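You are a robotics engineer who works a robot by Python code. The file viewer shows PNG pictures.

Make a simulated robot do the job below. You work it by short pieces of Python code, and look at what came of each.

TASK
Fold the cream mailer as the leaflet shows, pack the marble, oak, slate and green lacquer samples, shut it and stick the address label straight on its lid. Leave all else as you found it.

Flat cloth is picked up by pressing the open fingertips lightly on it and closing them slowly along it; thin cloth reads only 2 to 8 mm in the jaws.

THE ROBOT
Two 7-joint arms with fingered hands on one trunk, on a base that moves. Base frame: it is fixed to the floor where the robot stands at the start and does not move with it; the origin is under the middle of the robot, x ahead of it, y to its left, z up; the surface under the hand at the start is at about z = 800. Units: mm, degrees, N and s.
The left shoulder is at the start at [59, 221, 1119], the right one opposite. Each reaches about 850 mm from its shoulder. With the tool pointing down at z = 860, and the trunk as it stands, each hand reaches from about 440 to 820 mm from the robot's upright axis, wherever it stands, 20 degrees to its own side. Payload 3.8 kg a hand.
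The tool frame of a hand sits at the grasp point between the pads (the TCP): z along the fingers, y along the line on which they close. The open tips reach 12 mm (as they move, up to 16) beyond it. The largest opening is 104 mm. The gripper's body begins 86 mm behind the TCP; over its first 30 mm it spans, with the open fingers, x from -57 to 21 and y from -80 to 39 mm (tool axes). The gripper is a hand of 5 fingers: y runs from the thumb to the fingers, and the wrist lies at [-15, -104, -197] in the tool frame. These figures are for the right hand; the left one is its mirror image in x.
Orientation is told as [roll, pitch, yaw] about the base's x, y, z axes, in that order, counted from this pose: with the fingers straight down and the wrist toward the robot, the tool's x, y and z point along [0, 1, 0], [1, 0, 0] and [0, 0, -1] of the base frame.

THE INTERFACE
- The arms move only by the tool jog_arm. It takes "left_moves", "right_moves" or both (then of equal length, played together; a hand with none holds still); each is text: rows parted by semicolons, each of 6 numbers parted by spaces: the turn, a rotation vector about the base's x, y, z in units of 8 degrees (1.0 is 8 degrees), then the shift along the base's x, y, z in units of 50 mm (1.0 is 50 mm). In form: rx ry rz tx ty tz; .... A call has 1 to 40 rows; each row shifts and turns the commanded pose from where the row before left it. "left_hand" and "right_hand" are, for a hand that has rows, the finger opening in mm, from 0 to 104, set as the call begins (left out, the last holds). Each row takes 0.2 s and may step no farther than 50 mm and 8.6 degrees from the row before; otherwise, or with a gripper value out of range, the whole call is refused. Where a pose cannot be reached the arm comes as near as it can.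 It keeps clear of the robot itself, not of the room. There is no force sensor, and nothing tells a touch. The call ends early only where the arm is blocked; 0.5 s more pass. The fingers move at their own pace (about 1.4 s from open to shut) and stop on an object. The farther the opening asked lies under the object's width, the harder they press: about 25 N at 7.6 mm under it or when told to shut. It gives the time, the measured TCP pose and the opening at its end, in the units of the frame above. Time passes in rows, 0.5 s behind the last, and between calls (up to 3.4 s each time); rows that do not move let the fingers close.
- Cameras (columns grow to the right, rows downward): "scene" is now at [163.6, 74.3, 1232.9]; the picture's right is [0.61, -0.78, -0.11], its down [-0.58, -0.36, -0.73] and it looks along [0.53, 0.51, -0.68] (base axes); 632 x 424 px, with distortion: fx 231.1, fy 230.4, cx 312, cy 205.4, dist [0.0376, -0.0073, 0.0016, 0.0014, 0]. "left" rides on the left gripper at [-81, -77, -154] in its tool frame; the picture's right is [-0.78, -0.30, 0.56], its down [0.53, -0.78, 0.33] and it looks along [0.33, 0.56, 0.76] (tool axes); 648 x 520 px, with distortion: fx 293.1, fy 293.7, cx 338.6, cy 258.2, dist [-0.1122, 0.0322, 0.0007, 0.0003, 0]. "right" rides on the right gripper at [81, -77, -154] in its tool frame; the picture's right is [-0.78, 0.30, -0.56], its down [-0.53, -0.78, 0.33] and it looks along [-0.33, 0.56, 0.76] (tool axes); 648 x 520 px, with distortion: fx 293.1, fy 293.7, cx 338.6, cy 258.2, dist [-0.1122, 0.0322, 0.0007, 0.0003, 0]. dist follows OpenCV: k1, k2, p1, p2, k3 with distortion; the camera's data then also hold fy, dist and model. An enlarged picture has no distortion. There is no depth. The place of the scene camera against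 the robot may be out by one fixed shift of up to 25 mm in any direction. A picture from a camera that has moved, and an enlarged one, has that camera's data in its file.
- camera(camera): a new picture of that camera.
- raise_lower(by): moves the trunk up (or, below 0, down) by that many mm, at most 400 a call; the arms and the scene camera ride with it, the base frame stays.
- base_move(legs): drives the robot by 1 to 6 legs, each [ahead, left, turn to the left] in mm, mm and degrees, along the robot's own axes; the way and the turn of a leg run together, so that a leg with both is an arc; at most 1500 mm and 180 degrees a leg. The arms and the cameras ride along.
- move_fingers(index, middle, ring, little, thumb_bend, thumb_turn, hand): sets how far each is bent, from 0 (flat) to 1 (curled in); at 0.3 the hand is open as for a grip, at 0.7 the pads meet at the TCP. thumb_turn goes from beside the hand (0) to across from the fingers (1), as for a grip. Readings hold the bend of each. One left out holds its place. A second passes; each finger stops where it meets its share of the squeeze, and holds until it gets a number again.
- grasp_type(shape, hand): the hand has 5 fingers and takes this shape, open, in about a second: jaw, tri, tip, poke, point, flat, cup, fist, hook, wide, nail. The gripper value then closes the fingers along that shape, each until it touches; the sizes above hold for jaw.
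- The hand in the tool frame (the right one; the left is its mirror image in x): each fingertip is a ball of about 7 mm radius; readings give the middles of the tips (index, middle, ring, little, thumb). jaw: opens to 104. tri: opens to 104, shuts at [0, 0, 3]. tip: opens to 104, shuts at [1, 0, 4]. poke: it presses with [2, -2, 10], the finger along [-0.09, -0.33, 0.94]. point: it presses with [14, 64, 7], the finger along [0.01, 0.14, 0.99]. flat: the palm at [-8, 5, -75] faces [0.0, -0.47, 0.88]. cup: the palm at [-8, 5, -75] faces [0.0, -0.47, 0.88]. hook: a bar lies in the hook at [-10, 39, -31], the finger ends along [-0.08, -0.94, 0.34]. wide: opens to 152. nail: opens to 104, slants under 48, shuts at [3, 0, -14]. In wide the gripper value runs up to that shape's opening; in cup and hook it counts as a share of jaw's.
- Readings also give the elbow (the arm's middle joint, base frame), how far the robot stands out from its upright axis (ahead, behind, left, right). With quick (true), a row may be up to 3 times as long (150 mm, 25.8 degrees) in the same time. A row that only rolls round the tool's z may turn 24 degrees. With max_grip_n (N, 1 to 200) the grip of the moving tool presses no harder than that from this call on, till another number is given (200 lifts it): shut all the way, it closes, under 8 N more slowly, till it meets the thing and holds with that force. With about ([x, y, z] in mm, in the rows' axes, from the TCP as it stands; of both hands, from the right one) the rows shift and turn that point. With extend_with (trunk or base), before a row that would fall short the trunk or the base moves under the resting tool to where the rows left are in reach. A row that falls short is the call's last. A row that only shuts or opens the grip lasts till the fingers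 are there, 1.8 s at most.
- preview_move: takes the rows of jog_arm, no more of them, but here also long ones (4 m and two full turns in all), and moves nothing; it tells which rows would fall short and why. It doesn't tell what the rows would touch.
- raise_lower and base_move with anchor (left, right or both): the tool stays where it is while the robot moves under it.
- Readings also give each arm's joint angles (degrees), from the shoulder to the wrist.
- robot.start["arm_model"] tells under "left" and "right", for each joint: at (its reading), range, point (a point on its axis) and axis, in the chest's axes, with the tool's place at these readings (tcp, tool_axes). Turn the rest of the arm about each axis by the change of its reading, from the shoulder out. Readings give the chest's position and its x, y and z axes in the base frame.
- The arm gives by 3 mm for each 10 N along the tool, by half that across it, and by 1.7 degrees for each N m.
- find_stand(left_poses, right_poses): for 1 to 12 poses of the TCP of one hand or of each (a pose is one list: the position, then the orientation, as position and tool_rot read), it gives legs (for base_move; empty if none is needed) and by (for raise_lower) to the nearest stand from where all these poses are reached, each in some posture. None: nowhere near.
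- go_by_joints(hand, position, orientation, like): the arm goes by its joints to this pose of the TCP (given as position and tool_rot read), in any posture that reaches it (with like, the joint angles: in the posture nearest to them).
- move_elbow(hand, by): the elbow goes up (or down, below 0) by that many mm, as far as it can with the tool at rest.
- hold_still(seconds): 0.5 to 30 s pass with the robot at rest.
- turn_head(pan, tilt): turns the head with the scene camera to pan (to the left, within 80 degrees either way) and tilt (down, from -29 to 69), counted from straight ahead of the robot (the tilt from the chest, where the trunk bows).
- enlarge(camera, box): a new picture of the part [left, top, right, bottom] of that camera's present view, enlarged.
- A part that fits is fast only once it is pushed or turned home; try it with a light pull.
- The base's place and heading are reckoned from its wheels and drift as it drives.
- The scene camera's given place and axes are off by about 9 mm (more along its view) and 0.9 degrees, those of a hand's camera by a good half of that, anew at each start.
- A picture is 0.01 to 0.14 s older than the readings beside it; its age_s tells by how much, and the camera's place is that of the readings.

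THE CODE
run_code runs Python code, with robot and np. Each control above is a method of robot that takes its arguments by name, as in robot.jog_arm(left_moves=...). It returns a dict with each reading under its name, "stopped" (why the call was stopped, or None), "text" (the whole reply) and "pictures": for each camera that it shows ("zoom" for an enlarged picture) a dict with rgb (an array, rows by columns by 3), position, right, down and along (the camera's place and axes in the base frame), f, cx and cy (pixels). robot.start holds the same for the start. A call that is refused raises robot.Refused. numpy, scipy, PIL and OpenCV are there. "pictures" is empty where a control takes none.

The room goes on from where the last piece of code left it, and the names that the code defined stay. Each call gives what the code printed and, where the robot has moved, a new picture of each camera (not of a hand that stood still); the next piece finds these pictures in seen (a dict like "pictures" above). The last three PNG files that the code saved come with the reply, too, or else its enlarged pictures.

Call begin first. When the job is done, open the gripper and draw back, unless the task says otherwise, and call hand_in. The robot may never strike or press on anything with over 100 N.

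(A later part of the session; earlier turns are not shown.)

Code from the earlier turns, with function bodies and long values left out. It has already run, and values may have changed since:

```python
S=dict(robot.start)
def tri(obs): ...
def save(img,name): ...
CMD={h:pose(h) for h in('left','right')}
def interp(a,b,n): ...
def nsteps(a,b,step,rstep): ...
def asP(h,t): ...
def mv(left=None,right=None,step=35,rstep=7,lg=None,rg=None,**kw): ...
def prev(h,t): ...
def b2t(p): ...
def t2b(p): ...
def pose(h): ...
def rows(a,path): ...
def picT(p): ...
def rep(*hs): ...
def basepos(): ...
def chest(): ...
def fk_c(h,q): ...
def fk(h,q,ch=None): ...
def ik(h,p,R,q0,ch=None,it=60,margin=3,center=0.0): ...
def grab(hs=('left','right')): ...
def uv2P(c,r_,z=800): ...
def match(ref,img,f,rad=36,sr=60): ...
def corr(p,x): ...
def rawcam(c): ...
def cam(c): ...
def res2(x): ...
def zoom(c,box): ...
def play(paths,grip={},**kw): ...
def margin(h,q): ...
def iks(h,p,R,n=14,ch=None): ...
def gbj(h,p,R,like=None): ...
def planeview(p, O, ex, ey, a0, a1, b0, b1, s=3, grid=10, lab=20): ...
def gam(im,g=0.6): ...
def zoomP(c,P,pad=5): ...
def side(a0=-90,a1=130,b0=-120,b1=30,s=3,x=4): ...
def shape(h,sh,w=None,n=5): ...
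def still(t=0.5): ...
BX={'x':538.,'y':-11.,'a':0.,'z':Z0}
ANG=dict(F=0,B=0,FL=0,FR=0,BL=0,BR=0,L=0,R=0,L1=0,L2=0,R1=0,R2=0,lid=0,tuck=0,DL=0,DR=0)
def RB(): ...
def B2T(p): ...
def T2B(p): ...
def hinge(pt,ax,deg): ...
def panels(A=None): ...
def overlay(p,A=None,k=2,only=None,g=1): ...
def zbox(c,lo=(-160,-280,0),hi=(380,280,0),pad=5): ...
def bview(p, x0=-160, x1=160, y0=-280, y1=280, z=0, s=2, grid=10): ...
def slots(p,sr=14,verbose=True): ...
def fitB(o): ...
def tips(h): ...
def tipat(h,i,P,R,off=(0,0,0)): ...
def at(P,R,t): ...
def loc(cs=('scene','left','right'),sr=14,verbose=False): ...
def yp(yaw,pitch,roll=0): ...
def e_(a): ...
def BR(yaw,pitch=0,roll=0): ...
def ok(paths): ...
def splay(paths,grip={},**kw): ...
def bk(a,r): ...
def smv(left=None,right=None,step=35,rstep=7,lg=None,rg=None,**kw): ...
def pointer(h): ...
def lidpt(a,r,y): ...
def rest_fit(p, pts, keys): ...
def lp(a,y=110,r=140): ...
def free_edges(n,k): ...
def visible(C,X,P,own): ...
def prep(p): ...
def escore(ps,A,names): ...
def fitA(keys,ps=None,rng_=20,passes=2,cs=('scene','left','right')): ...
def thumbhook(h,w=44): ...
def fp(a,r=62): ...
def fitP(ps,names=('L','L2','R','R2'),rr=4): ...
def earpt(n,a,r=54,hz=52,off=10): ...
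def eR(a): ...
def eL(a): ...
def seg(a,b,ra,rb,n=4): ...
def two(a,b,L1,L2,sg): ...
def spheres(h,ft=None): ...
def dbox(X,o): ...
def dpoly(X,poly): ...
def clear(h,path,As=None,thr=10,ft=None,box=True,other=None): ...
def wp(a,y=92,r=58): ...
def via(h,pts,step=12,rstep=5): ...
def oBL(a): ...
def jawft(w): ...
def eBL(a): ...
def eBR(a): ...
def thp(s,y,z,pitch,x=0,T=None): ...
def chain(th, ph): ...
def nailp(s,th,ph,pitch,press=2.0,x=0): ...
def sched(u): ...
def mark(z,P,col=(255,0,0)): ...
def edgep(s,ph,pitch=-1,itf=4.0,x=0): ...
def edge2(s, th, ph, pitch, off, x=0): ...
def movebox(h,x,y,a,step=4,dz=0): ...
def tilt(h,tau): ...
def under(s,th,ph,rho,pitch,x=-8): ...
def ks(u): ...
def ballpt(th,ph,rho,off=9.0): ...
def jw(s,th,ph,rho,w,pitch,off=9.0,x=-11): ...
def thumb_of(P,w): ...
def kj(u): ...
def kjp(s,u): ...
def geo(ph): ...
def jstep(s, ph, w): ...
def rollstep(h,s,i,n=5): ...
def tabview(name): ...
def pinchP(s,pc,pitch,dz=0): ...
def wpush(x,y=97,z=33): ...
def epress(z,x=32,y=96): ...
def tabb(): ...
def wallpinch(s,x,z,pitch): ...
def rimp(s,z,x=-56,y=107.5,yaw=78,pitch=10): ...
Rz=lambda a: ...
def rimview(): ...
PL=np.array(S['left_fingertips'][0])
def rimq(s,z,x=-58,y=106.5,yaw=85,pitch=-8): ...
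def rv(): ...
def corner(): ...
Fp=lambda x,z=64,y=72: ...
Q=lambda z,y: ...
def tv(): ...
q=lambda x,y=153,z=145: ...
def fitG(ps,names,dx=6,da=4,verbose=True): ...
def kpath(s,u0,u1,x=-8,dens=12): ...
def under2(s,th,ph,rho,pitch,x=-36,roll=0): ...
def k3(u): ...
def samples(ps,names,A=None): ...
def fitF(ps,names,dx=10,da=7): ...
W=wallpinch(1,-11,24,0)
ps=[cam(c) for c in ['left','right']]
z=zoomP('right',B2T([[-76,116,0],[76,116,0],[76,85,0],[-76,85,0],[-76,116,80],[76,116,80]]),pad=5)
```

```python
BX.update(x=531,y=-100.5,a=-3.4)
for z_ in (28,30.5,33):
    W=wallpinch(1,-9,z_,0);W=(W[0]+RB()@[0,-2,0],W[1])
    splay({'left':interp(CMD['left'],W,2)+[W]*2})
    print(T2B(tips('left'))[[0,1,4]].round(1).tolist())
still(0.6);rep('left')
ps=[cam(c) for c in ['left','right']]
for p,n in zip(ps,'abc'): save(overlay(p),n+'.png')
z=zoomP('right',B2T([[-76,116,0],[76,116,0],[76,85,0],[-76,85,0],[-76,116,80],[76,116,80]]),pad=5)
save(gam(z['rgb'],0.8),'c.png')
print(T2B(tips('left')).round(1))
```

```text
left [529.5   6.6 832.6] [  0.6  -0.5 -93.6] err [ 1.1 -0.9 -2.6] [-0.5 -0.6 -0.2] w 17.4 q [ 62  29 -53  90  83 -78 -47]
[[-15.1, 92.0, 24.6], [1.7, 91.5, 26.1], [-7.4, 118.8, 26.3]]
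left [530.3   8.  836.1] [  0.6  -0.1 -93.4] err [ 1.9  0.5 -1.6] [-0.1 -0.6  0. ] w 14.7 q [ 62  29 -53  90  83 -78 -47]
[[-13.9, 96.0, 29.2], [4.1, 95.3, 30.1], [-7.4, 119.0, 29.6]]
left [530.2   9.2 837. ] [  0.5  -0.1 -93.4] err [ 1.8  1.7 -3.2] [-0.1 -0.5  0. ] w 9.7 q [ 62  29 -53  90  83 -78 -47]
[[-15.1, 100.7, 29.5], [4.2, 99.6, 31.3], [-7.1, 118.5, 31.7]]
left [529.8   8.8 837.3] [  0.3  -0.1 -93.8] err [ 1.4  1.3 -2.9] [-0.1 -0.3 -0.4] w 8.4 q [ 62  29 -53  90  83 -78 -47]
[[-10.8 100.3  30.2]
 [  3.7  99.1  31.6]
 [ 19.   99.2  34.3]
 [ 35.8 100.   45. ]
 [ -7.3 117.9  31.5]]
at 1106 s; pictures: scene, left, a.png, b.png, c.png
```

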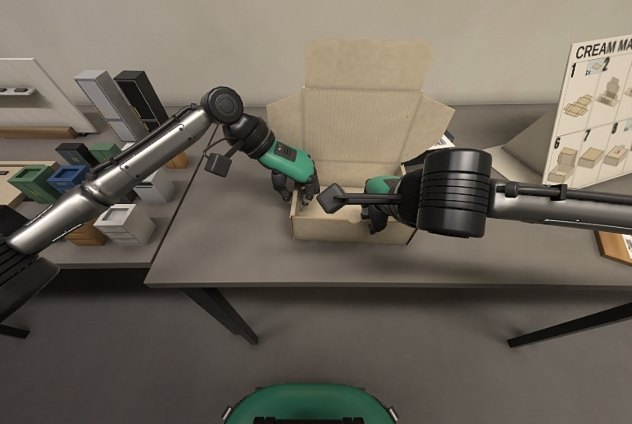

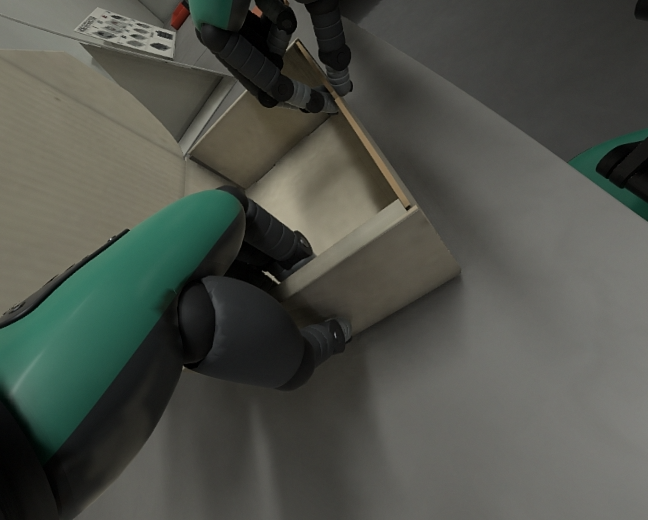

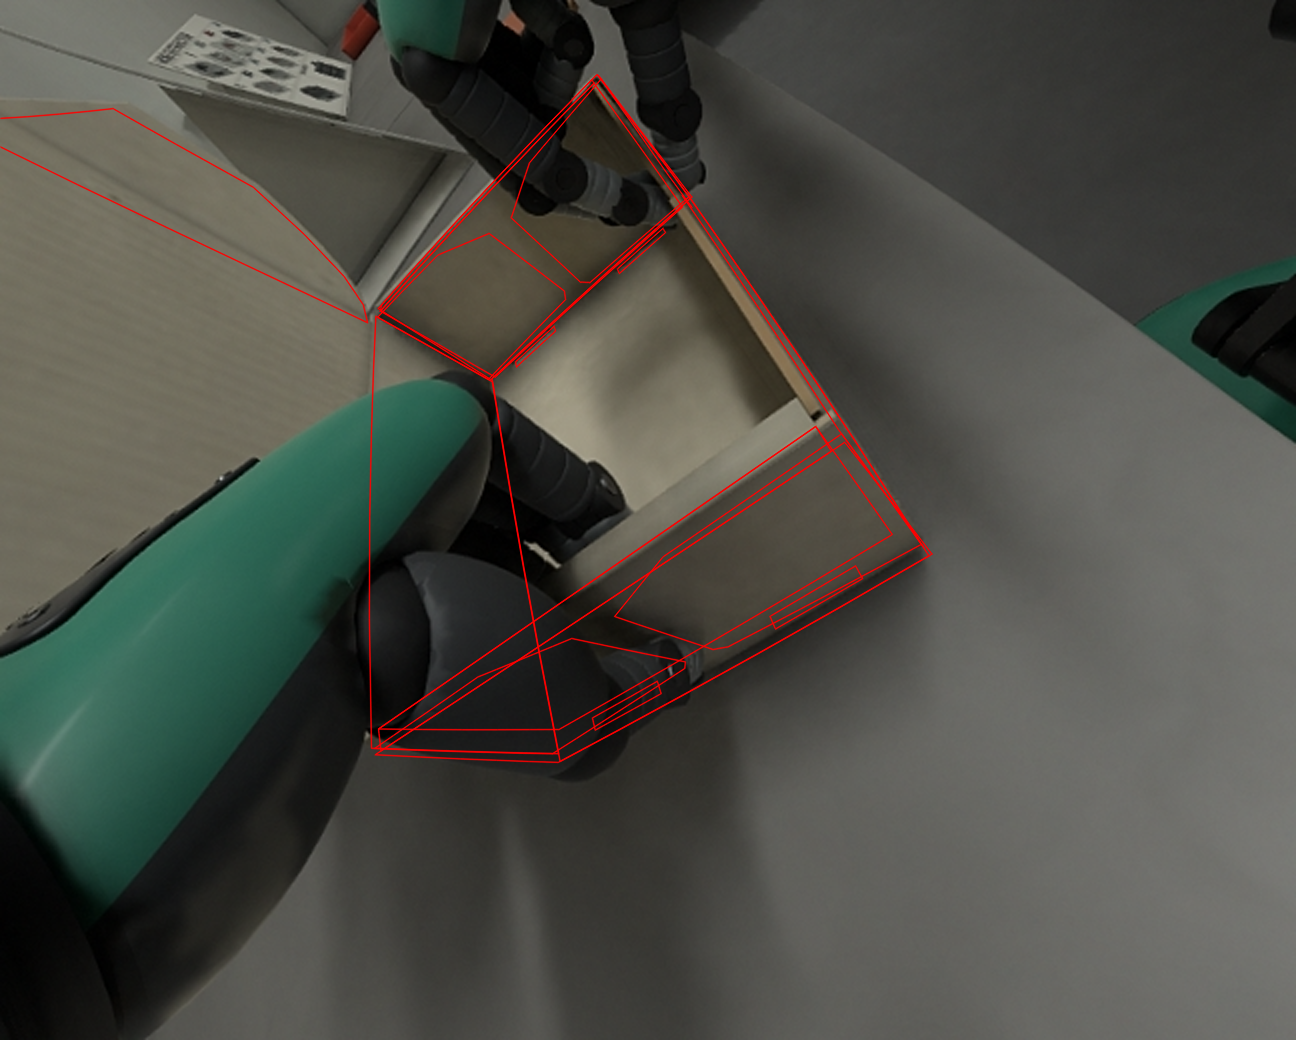

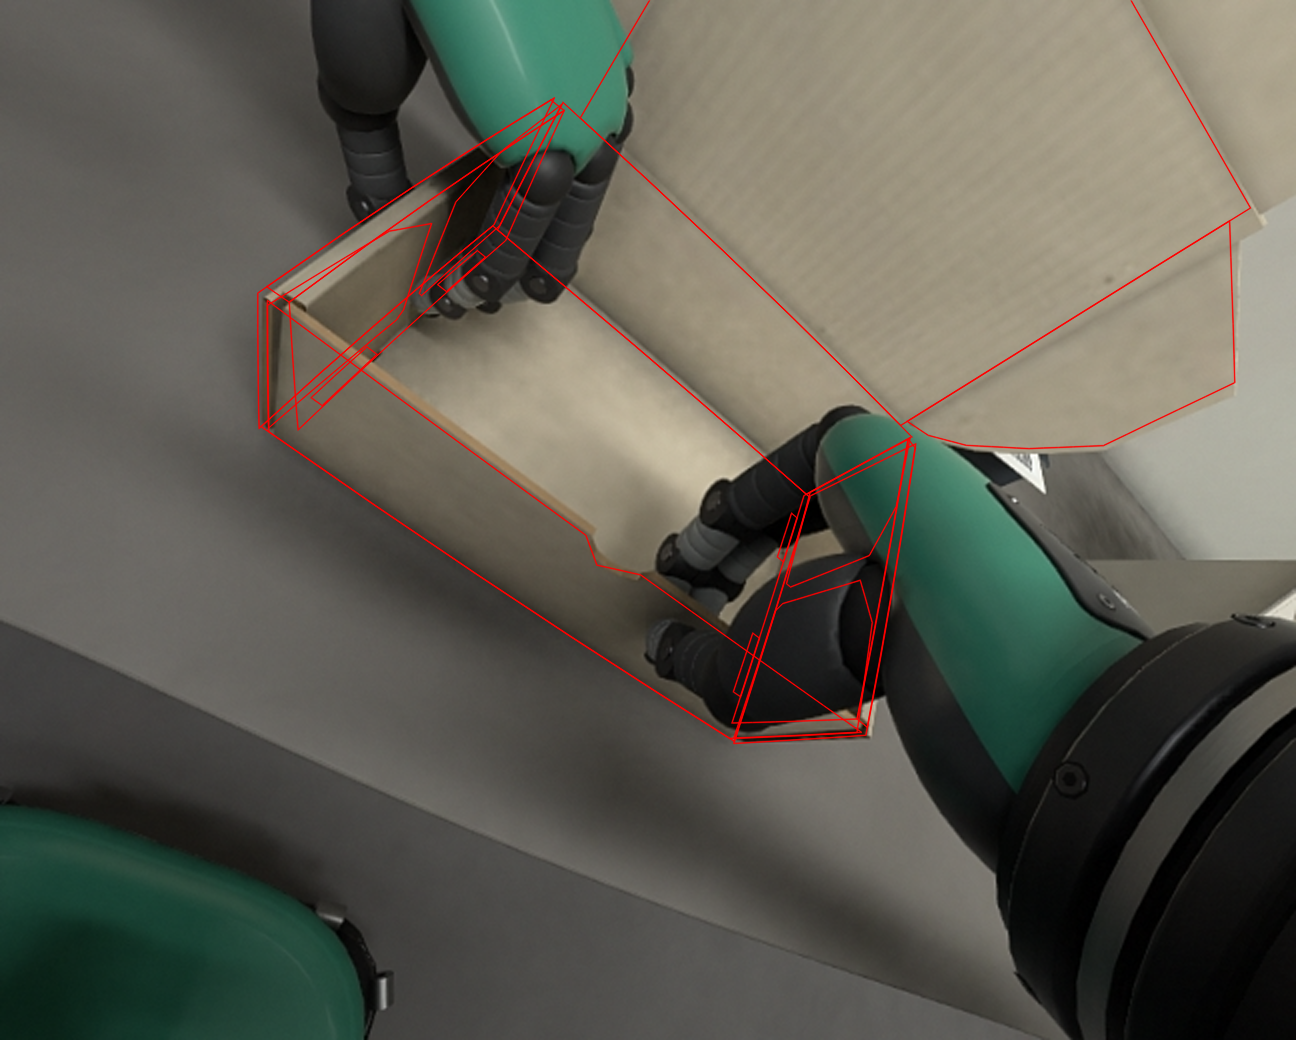

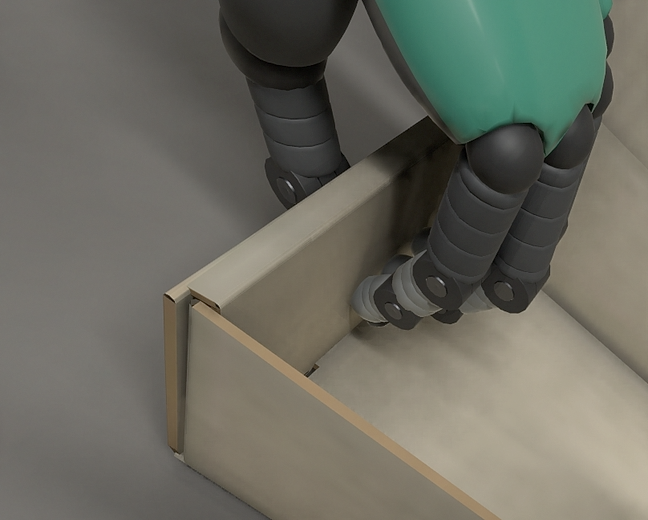

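```python
W=wallpinch(1,-9,26.5,0);W=(W[0]+RB()@[0,-2,0],W[1])
splay({'left':interp(CMD['left'],W,4)+[W]*2});still(0.6);rep('left')
ps=[cam(c) for c in ['left','right']]
fitF(ps+[cam('scene')],('F','R','lid','DR','B'),dx=4,da=3)
z=zoomP('right',B2T([[-76,116,0],[76,116,0],[76,85,0],[-76,85,0],[-76,116,80],[76,116,80]]),pad=5)
save(gam(z['rgb'],0.8),'a.png')
z=zoomP('right',B2T([[-80,118,60],[-60,95,85],[-80,95,60],[-60,118,85]]),pad=5)
save(gam(z['rgb'],0.8),'b.png')
z=zoomP('right',B2T([[-45,112,0],[-10,95,0],[-10,112,10],[-45,95,10]]),pad=8)
save(gam(z['rgb'],0.7),'c.png')
print(T2B(tips('left')).round(1))
```

```text
left [530.6   7.8 833.8] [  0.4  -0.2 -93.8] err [2.2 0.3 0.1] [-0.2 -0.4 -0.4] w 8.3 q [ 62  29 -53  90  83 -78 -47]
left [530.6   7.9 833.8] [  0.4  -0.2 -93.8] err [2.2 0.4 0.1] [-0.2 -0.4 -0.4] w 8.3 q [ 62  29 -53  90  83 -78 -47]
box {'x': 531.0, 'y': -99.5, 'a': -3.9, 'z': 804.2} 175
[[ -9.1  98.9  27.1]
 [  3.3  97.   26.7]
 [ 19.1  97.5  30.8]
 [ 35.9  98.5  41.6]
 [ -6.7 117.3  27.5]]
at 1108 s; pictures: scene, left, a.png, b.png, c.png
```

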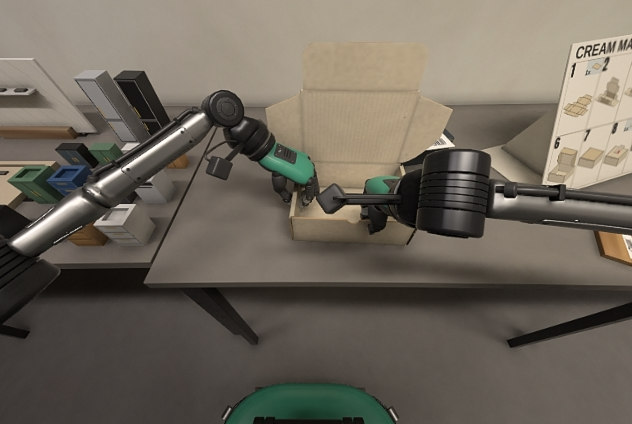

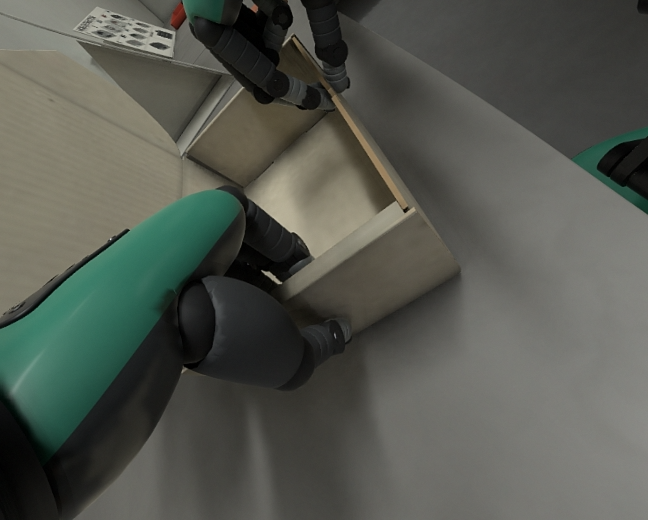

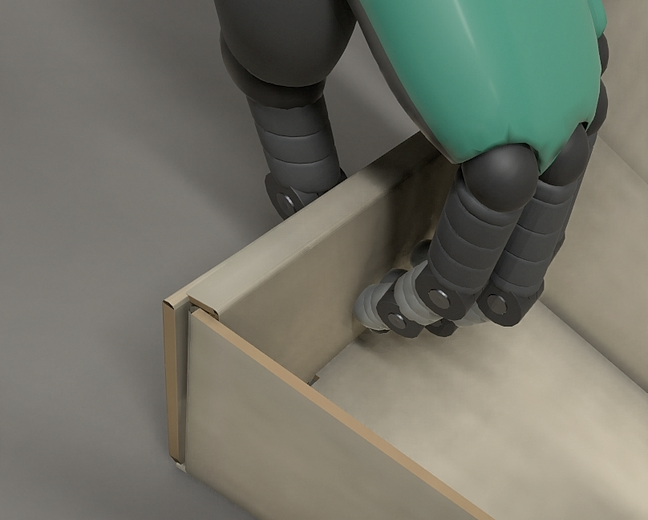

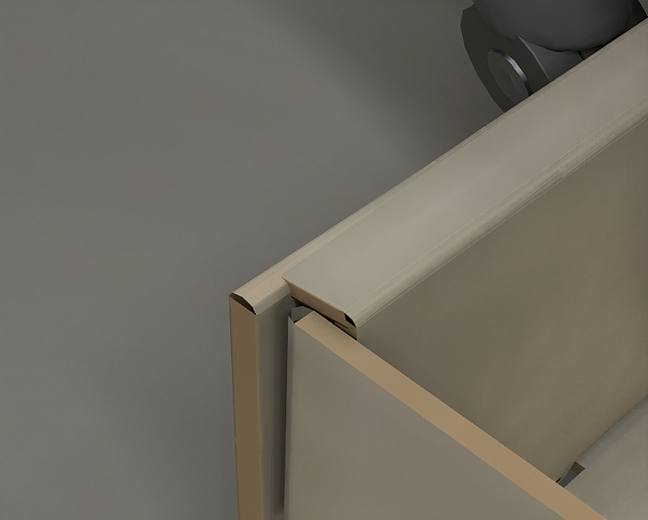

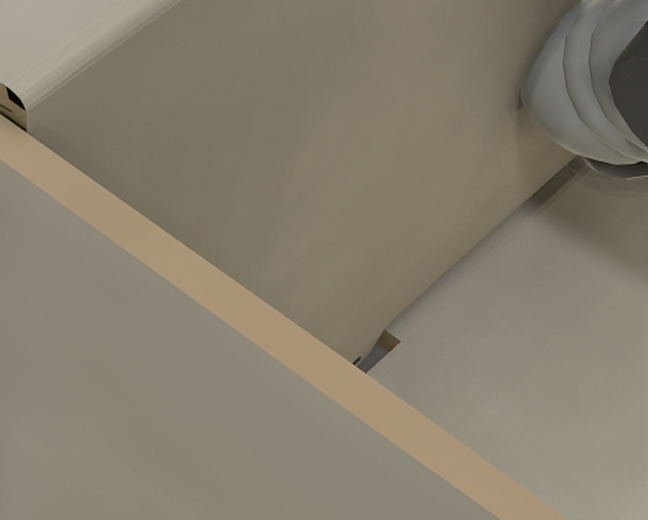

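```python
play({'right':[CMD['right']]*4},{'right':40},max_grip_n=200)
smv(right=(CMD['right'][0]+[0,0,70],CMD['right'][1]))
print(S['left_opening'] if 'left_opening' in S else S.keys())
Pm=(B2T([-75,-25,135]),BR(45,-5))
path=via('right',[Pm]);clear('right',path,thr=20);splay({'right':path})
shape('right','point',0);still(1.0)
print(S['right_fingertips'],PL)
PR=np.array(S['right_fingertips'][0])
ps=[cam(c) for c in ['scene','left','right']]
fitF(ps,('F','R','lid','DR','B'),dx=6,da=4)
for p,n in zip(ps,'abc'): save(overlay(p),n+'.png')
Q=rimq(1,95,x=-55,y=108,yaw=72,pitch=-5);clear('right',via('right',[rimq(1,120,x=-58,y=80,yaw=72,pitch=-5),Q]),thr=20)
rep()
```

```text
right [ 453.5 -130.   931.4] [-0.2 -0.1  0.7] err [ 1.9  2.1 -0.8] [-0.2 -0.1  0.2] w 39.5 q [ 91  57 -79 138  53 -89  79]
dict_keys(['stopped', 'text', 'time_s', 'left_position', 'left_tool_rot', 'left_grip_width', 'left_shape', 'left_bend', 'left_fingertips', 'left_joint angles', 'left_elbow', 'right_position', 'right_tool_rot', 'right_grip_width', 'right_shape', 'right_bend', 'right_fingertips', 'right_joint angles', 'right_elbow', 'trunk travel left (down, up)', 'robot x, y, heading', 'stands out', 'chest position', 'chest axes', 'head pan, tilt', 'pictures', 'arm_model', "right joints allow a turn about the tool's z of", "left joints allow a turn about the tool's z of", 'right hand out of reach, approached as far as the arm can', 'left hand out of reach, approached as far as the arm can'])
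clear right {}
right [ 459.2 -119.7  938.2] [-0.3 -4.9 41.1] err [ 4.7 -0.3 -1. ] [-0.3 -0.1 -0. ] w 39.5 q [ 87  68 -75 136  69 -58  30]
[[14.3, 62.3, 0.3], [-9.8, -7.8, -57.3], [-24.8, -10.4, -62.4], [-37.4, -9.9, -66.6], [17.9, 31.6, -27.8]] [-13.5  63.8  -0.3]
box {'x': 537.5, 'y': -105.0, 'a': -1.4, 'z': 804.2} 157
clear right {'ring/hand': (9, 9), 'index/L1': (11, 9), 'index/L2': (11, 9), 'index/L': (12, 9), 'index/FL': (14, 9), 'middle/hand': (14, 9), 'little/hand': (14, 9), 'index/hand': (17, 9)}
left [530.1   8.2 834.4] [  0.5  -0.2 -93.7] err [1.7 0.7 0.7] [-0.2 -0.5 -0.3] w 6.8 q [ 62  29 -53  90  83 -78 -47]
right [ 459.  -119.4  938.4] [-0.2 -5.1 40.9] err [ 4.5 -0.  -0.8] [-0.1 -0.2 -0.2] w 95.7 q [ 87  68 -75 136  68 -58  31]
at 1122 s; pictures: scene, right, a.png, b.png, c.png
```

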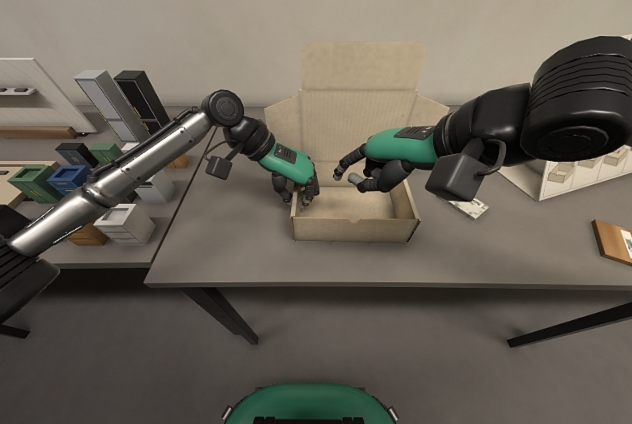

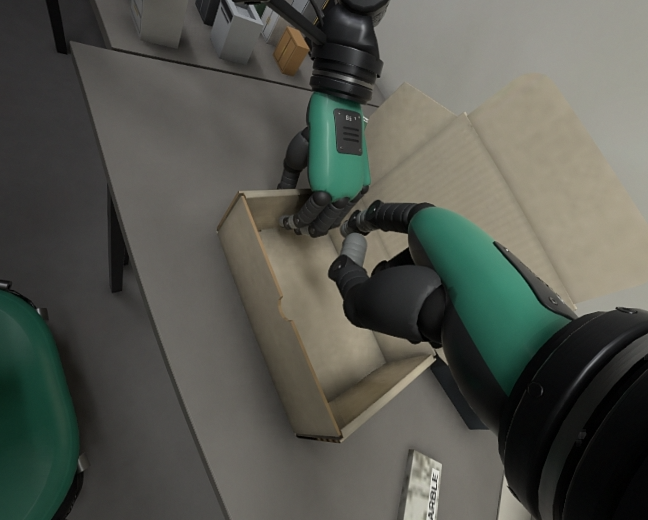

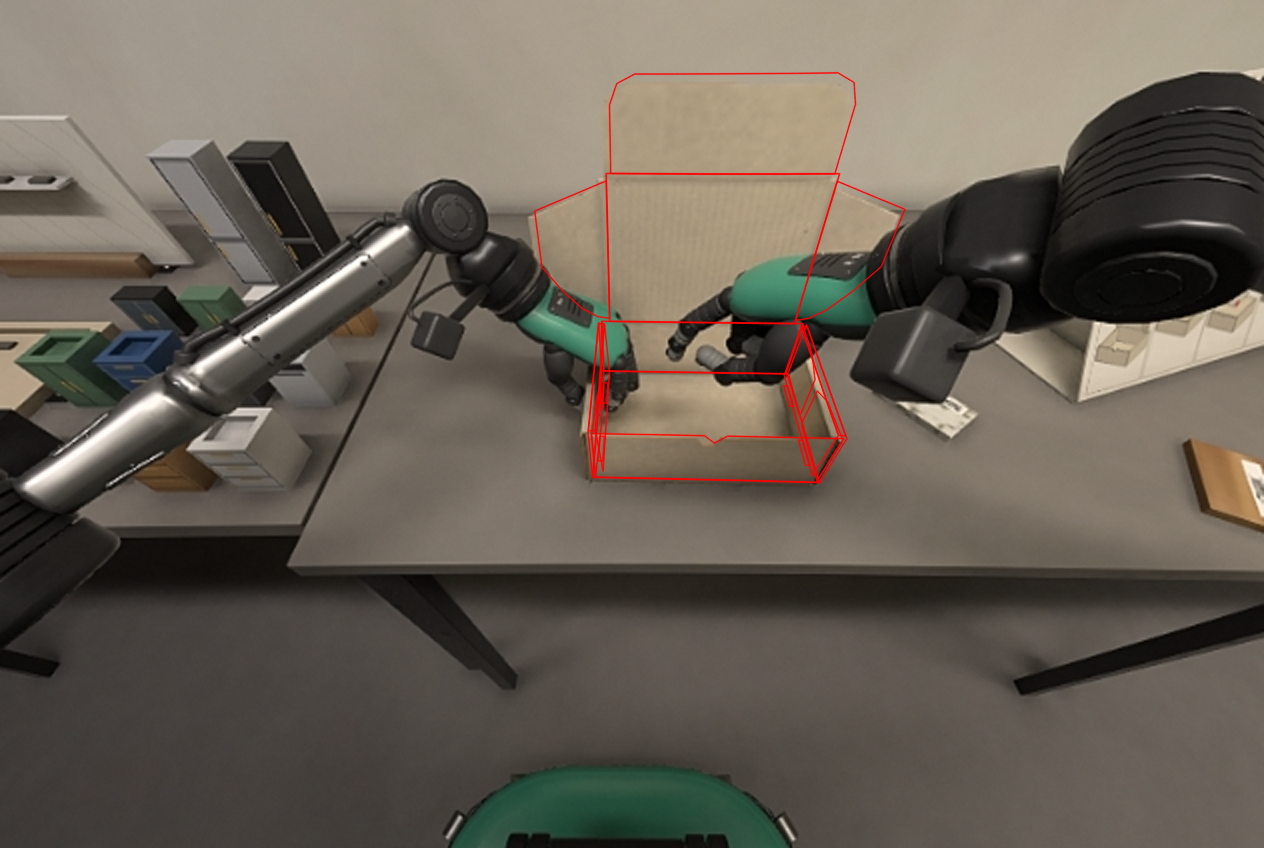

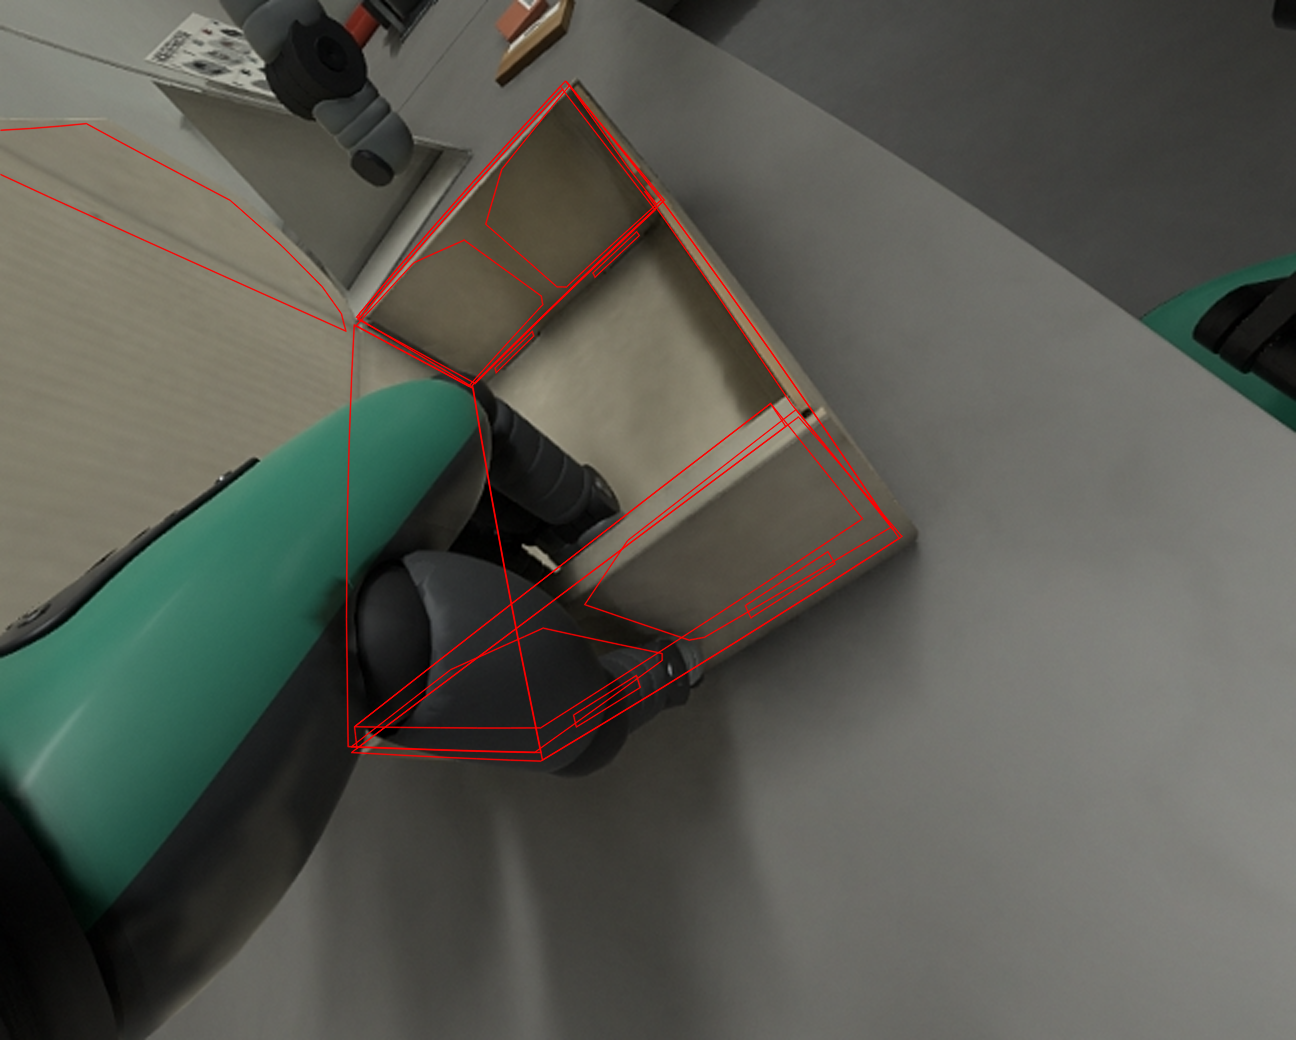

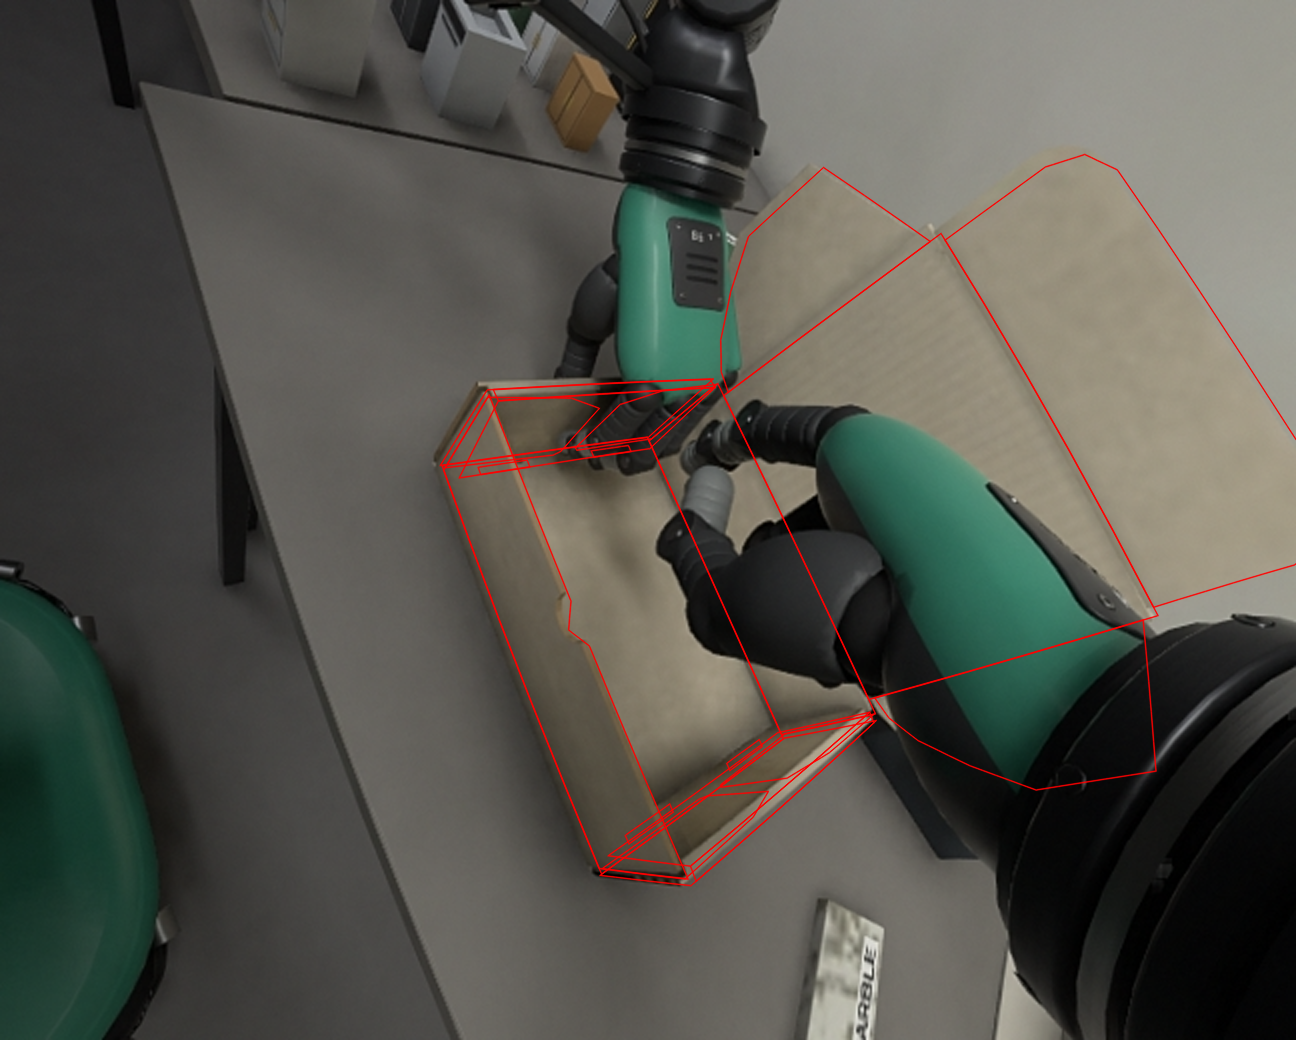

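```python
BX.update(x=535,y=-101,a=-1.6)
fitF(ps,('F','R','L','R1','L1'),dx=4,da=2)
zr=zoomP('right',B2T([[-85,120,0],[20,120,0],[20,90,0],[-85,90,0],[-85,120,85],[20,120,85]]),pad=3)
save(gam(zr['rgb'],0.7),'a.png');save(overlay(zr,k=1,g=0.7),'b.png')
zl=zoomP('left',B2T([[-85,120,60],[-30,120,60],[-30,90,85],[-85,90,85]]),pad=10)
save(overlay(zl,k=1,g=0.7),'c.png')
```

```text
box {'x': 537.5, 'y': -104.5, 'a': -1.4, 'z': 804.2} 170
at 1122 s; pictures: a.png, b.png, c.png
```

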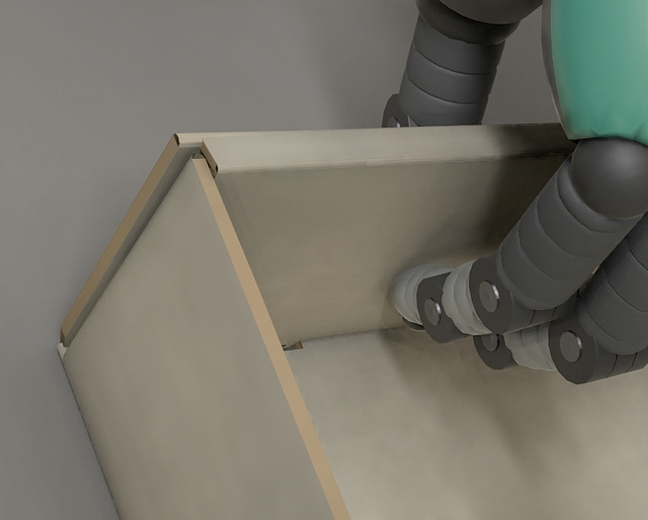

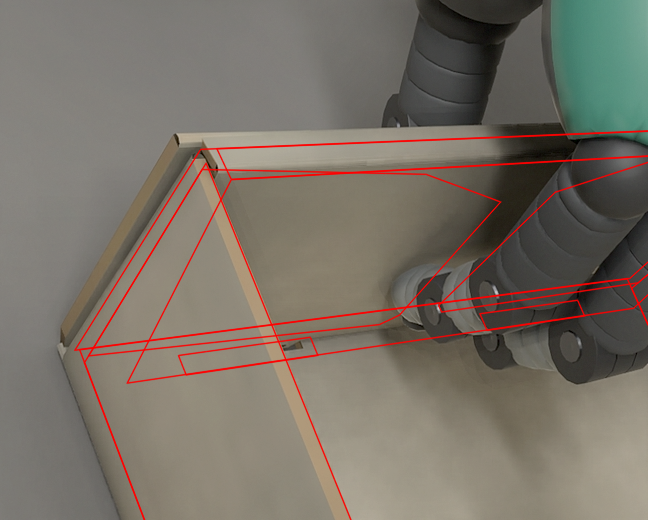

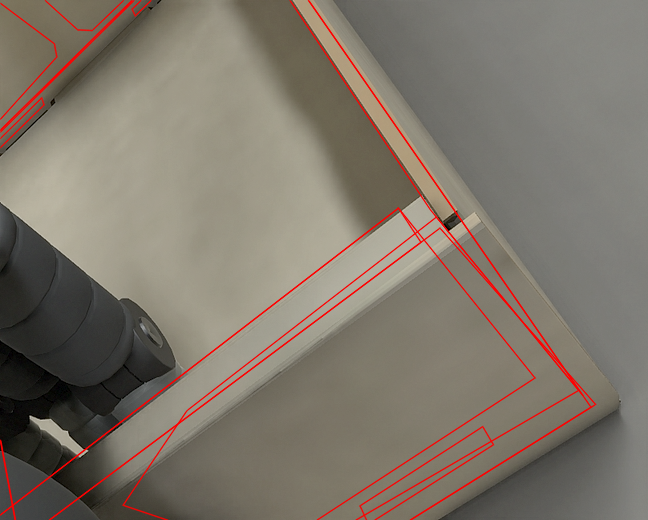

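```python
for a,b in (((217,167),(420,196)),((176,134),(477,213)),((203,141),(448,231)),((57,344),(620,401))):
    P_,e=tri([(zr,a),(zl,b)]);print(T2B(P_).round(1),np.round(e,1))
BX.update(x=535,y=-102.5,a=-1.4)
def rimq(s,z,x=-58,y=106.5,yaw=85,pitch=-8): return at(B2T([x,s*y,z]),BR(s*yaw,pitch),PL if s<0 else PR)
PR=np.array([14,63,0.])
Q0=rimq(1,118,x=-60,y=85,yaw=68,pitch=-5);Q=rimq(1,94,x=-57,y=107,yaw=68,pitch=-5)
path=via('right',[Q0,Q],step=10);clear('right',path+[rimq(1,76,x=-57,y=107,yaw=68,pitch=-5)],thr=14)
splay({'right':path});still(0.5)
print(T2B(tips('right'))[0].round(1))
zr=zoomP('right',B2T([[-85,120,0],[20,120,0],[20,90,0],[-85,90,0],[-85,120,105],[20,120,85]]),pad=3)
zl=zoomP('left',B2T([[-85,120,60],[-30,120,60],[-30,90,105],[-85,90,105]]),pad=10)
save(gam(zr['rgb'],0.7),'a.png');save(gam(zl['rgb'],0.7),'b.png')
```

```text
[-77.  108.2  76.5] [0.4 0.4]
[-81.4 115.4  75.8] [0.4 0.4]
[-77.  114.3  75.1] [0.7 0.7]
[-80.6 114.9   0.1] [0.5 0.5]
clear right {'index/L1': (-8, 10), 'index/L2': (-8, 10), 'index/FL': (-4, 10), 'index/L': (-2, 10), 'ring/hand': (11, 10), 'index/F': (11, 10), 'little/hand': (11, 10), 'thumb/F': (11, 10)}
right [470.6 -56.9 892.2] [-0.1 -5.  66.4] err [ 2.   0.3 -0.5] [-0.  -0.1 -0.2] w 95.7 q [ 84  55 -80 121  82 -50  -2]
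[-55.2 106.9  93.2]
at 1125 s; pictures: scene, right, a.png, b.png
```

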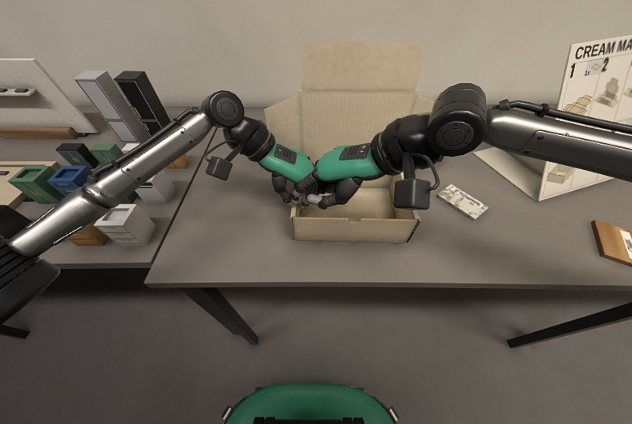

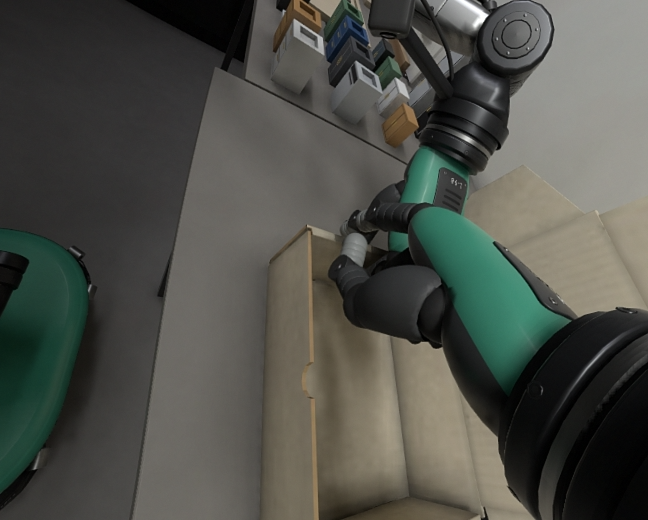

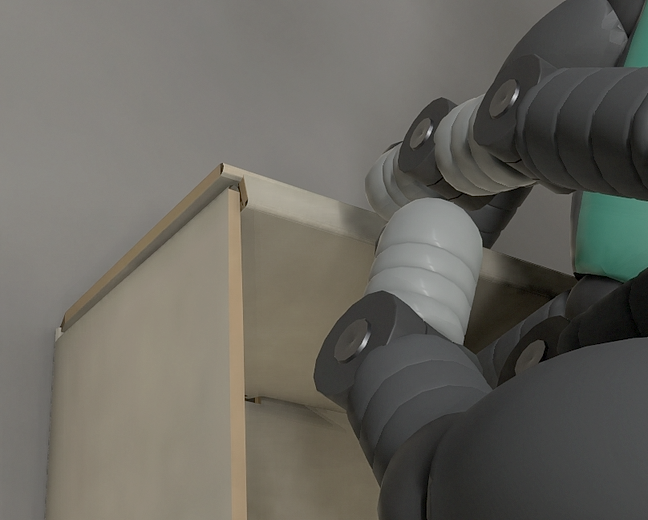

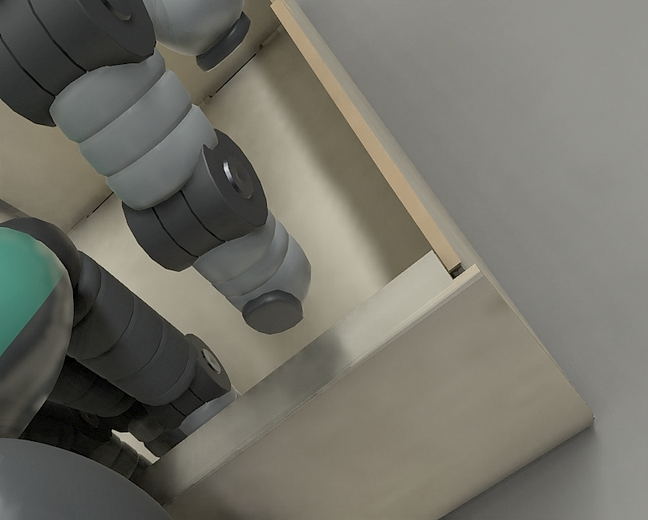

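```python
rq=lambda z: rimq(1,z,x=-57,y=108.5,yaw=68,pitch=-5)
for z_ in (84,79,74):
    splay({'right':interp(CMD['right'],rq(z_),3)+[rq(z_)]*2})
    print(T2B(tips('right'))[0].round(1),S['left_grip_width'],T2B(pose('left')[0]).round(1))
still(0.5)
zr=zoomP('right',B2T([[-85,120,0],[20,120,0],[20,90,0],[-85,90,0],[-85,120,95],[20,120,85]]),pad=3)
zl=zoomP('left',B2T([[-85,120,60],[-30,120,60],[-30,90,105],[-85,90,105]]),pad=10)
save(gam(zr['rgb'],0.7),'a.png');save(gam(zl['rgb'],0.7),'b.png')
z=zoomP('right',B2T([[-58,112,0],[-15,95,0],[-15,112,10],[-58,95,10]]),pad=8)
save(gam(z['rgb'],0.7),'c.png')
```

```text
right [471.9 -55.2 883. ] [-0.1 -5.  66.4] err [3.3 0.6 0.3] [-0.  -0.1 -0.2] w 95.7 q [ 83  55 -80 121  81 -50  -2]
[-54.  108.7  83.9] 6.8 [ -7.7 110.6  30.1]
right [472.3 -55.9 878.8] [-0.1 -5.3 66.4] err [ 3.7 -0.1  1.1] [ 0.2 -0.2 -0.2] w 95.7 q [ 82  55 -80 121  80 -49  -2]
[-52.7 108.6  80.2] 6.8 [ -7.7 110.6  30.1]
right [471.6 -53.8 877.5] [ 0.  -6.1 66.6] err [3.  2.  4.8] [ 1.  -0.4 -0. ] w 0.0 q [ 82  55 -80 121  80 -48  -3]
[-54.2 111.4  80.7] 6.8 [ -7.8 110.9  30. ]
at 1129 s; pictures: scene, right, a.png, b.png, c.png
```

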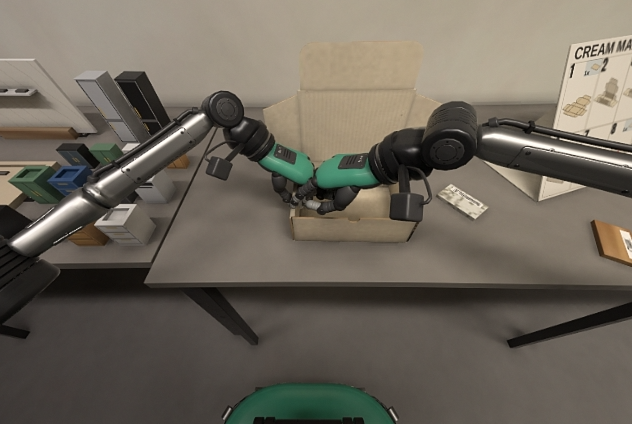

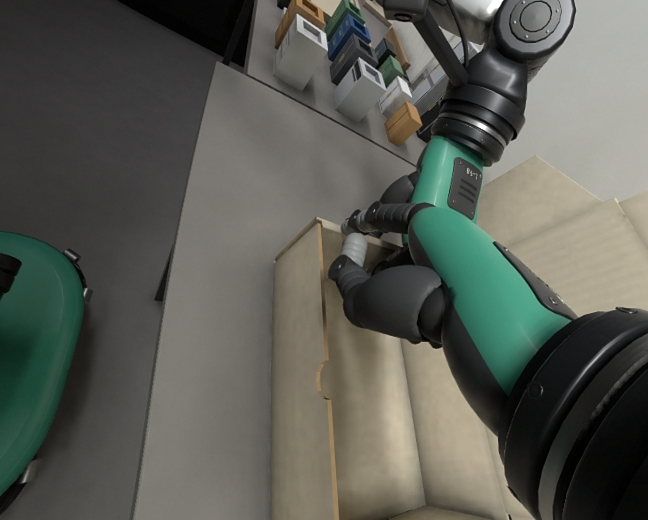

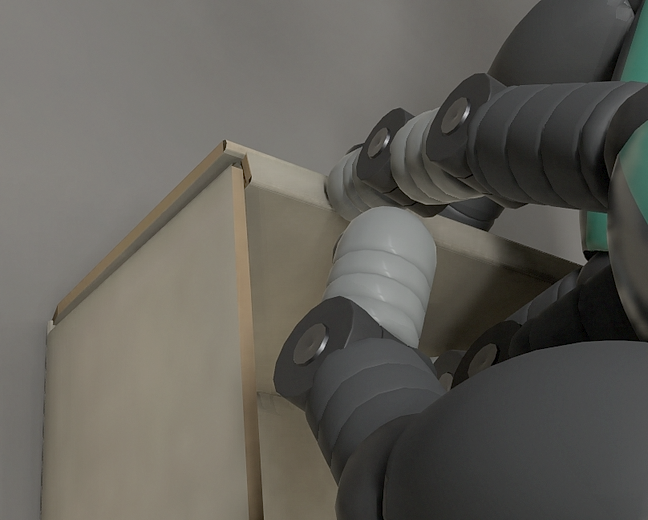

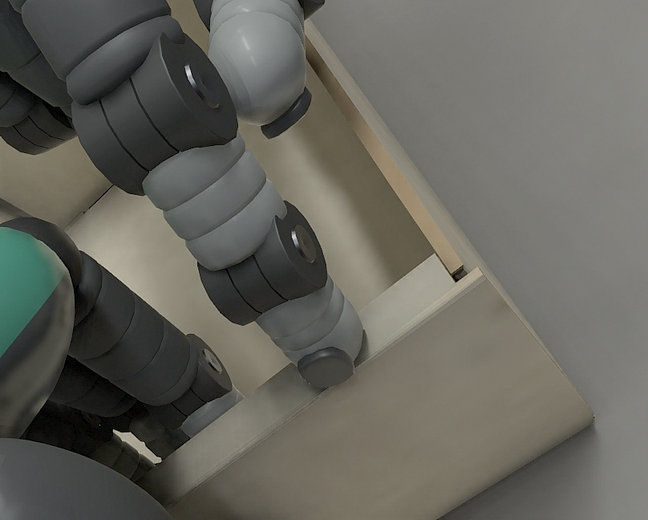

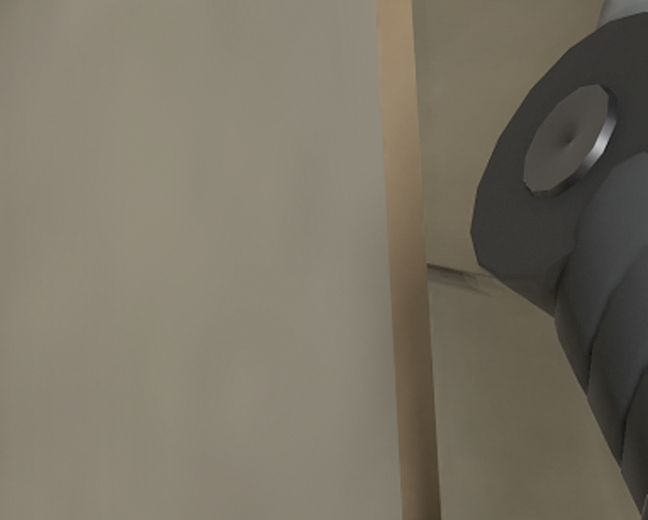

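```python
play({'left':[CMD['left']]*5},{'left':30},max_grip_n=200);still(0.5);rep()
zr=zoomP('right',B2T([[-85,120,0],[20,120,0],[20,90,0],[-85,90,0],[-85,120,95],[20,120,85]]),pad=3)
save(gam(zr['rgb'],0.7),'a.png')
splay({'right':via('right',[rq(95),rimq(1,130,x=-65,y=45,yaw=55,pitch=-5)],step=8)});still(1.0)
zr=zoomP('right',B2T([[-85,120,0],[76,120,0],[76,90,0],[-85,90,0],[-85,120,95],[76,120,85]]),pad=3)
save(gam(zr['rgb'],0.7),'b.png')
zl=zoomP('left',B2T([[-85,120,60],[-30,120,60],[-30,90,105],[-85,90,105]]),pad=10)
save(gam(zl['rgb'],0.7),'c.png')
```

```text
left [530.4   7.7 830.1] [  0.4  -0.1 -93.5] err [ 2.   0.1 -3.6] [-0.1 -0.4 -0.1] w 31.1 q [ 62  29 -53  90  83 -78 -48]
right [472.5 -53.3 875.6] [ 0.  -6.2 66.4] err [4.  2.5 2.9] [ 1.1 -0.5 -0.2] w 0.0 q [ 82  55 -80 121  80 -48  -3]
right [ 447.8 -113.   929. ] [-0.1 -5.1 53.5] err [2.7 1.7 0.3] [ 0.  -0.1 -0.1] w 0.0 q [ 87  69 -76 134  79 -53  12]
at 1136 s; pictures: scene, right, left, a.png, b.png, c.png
```

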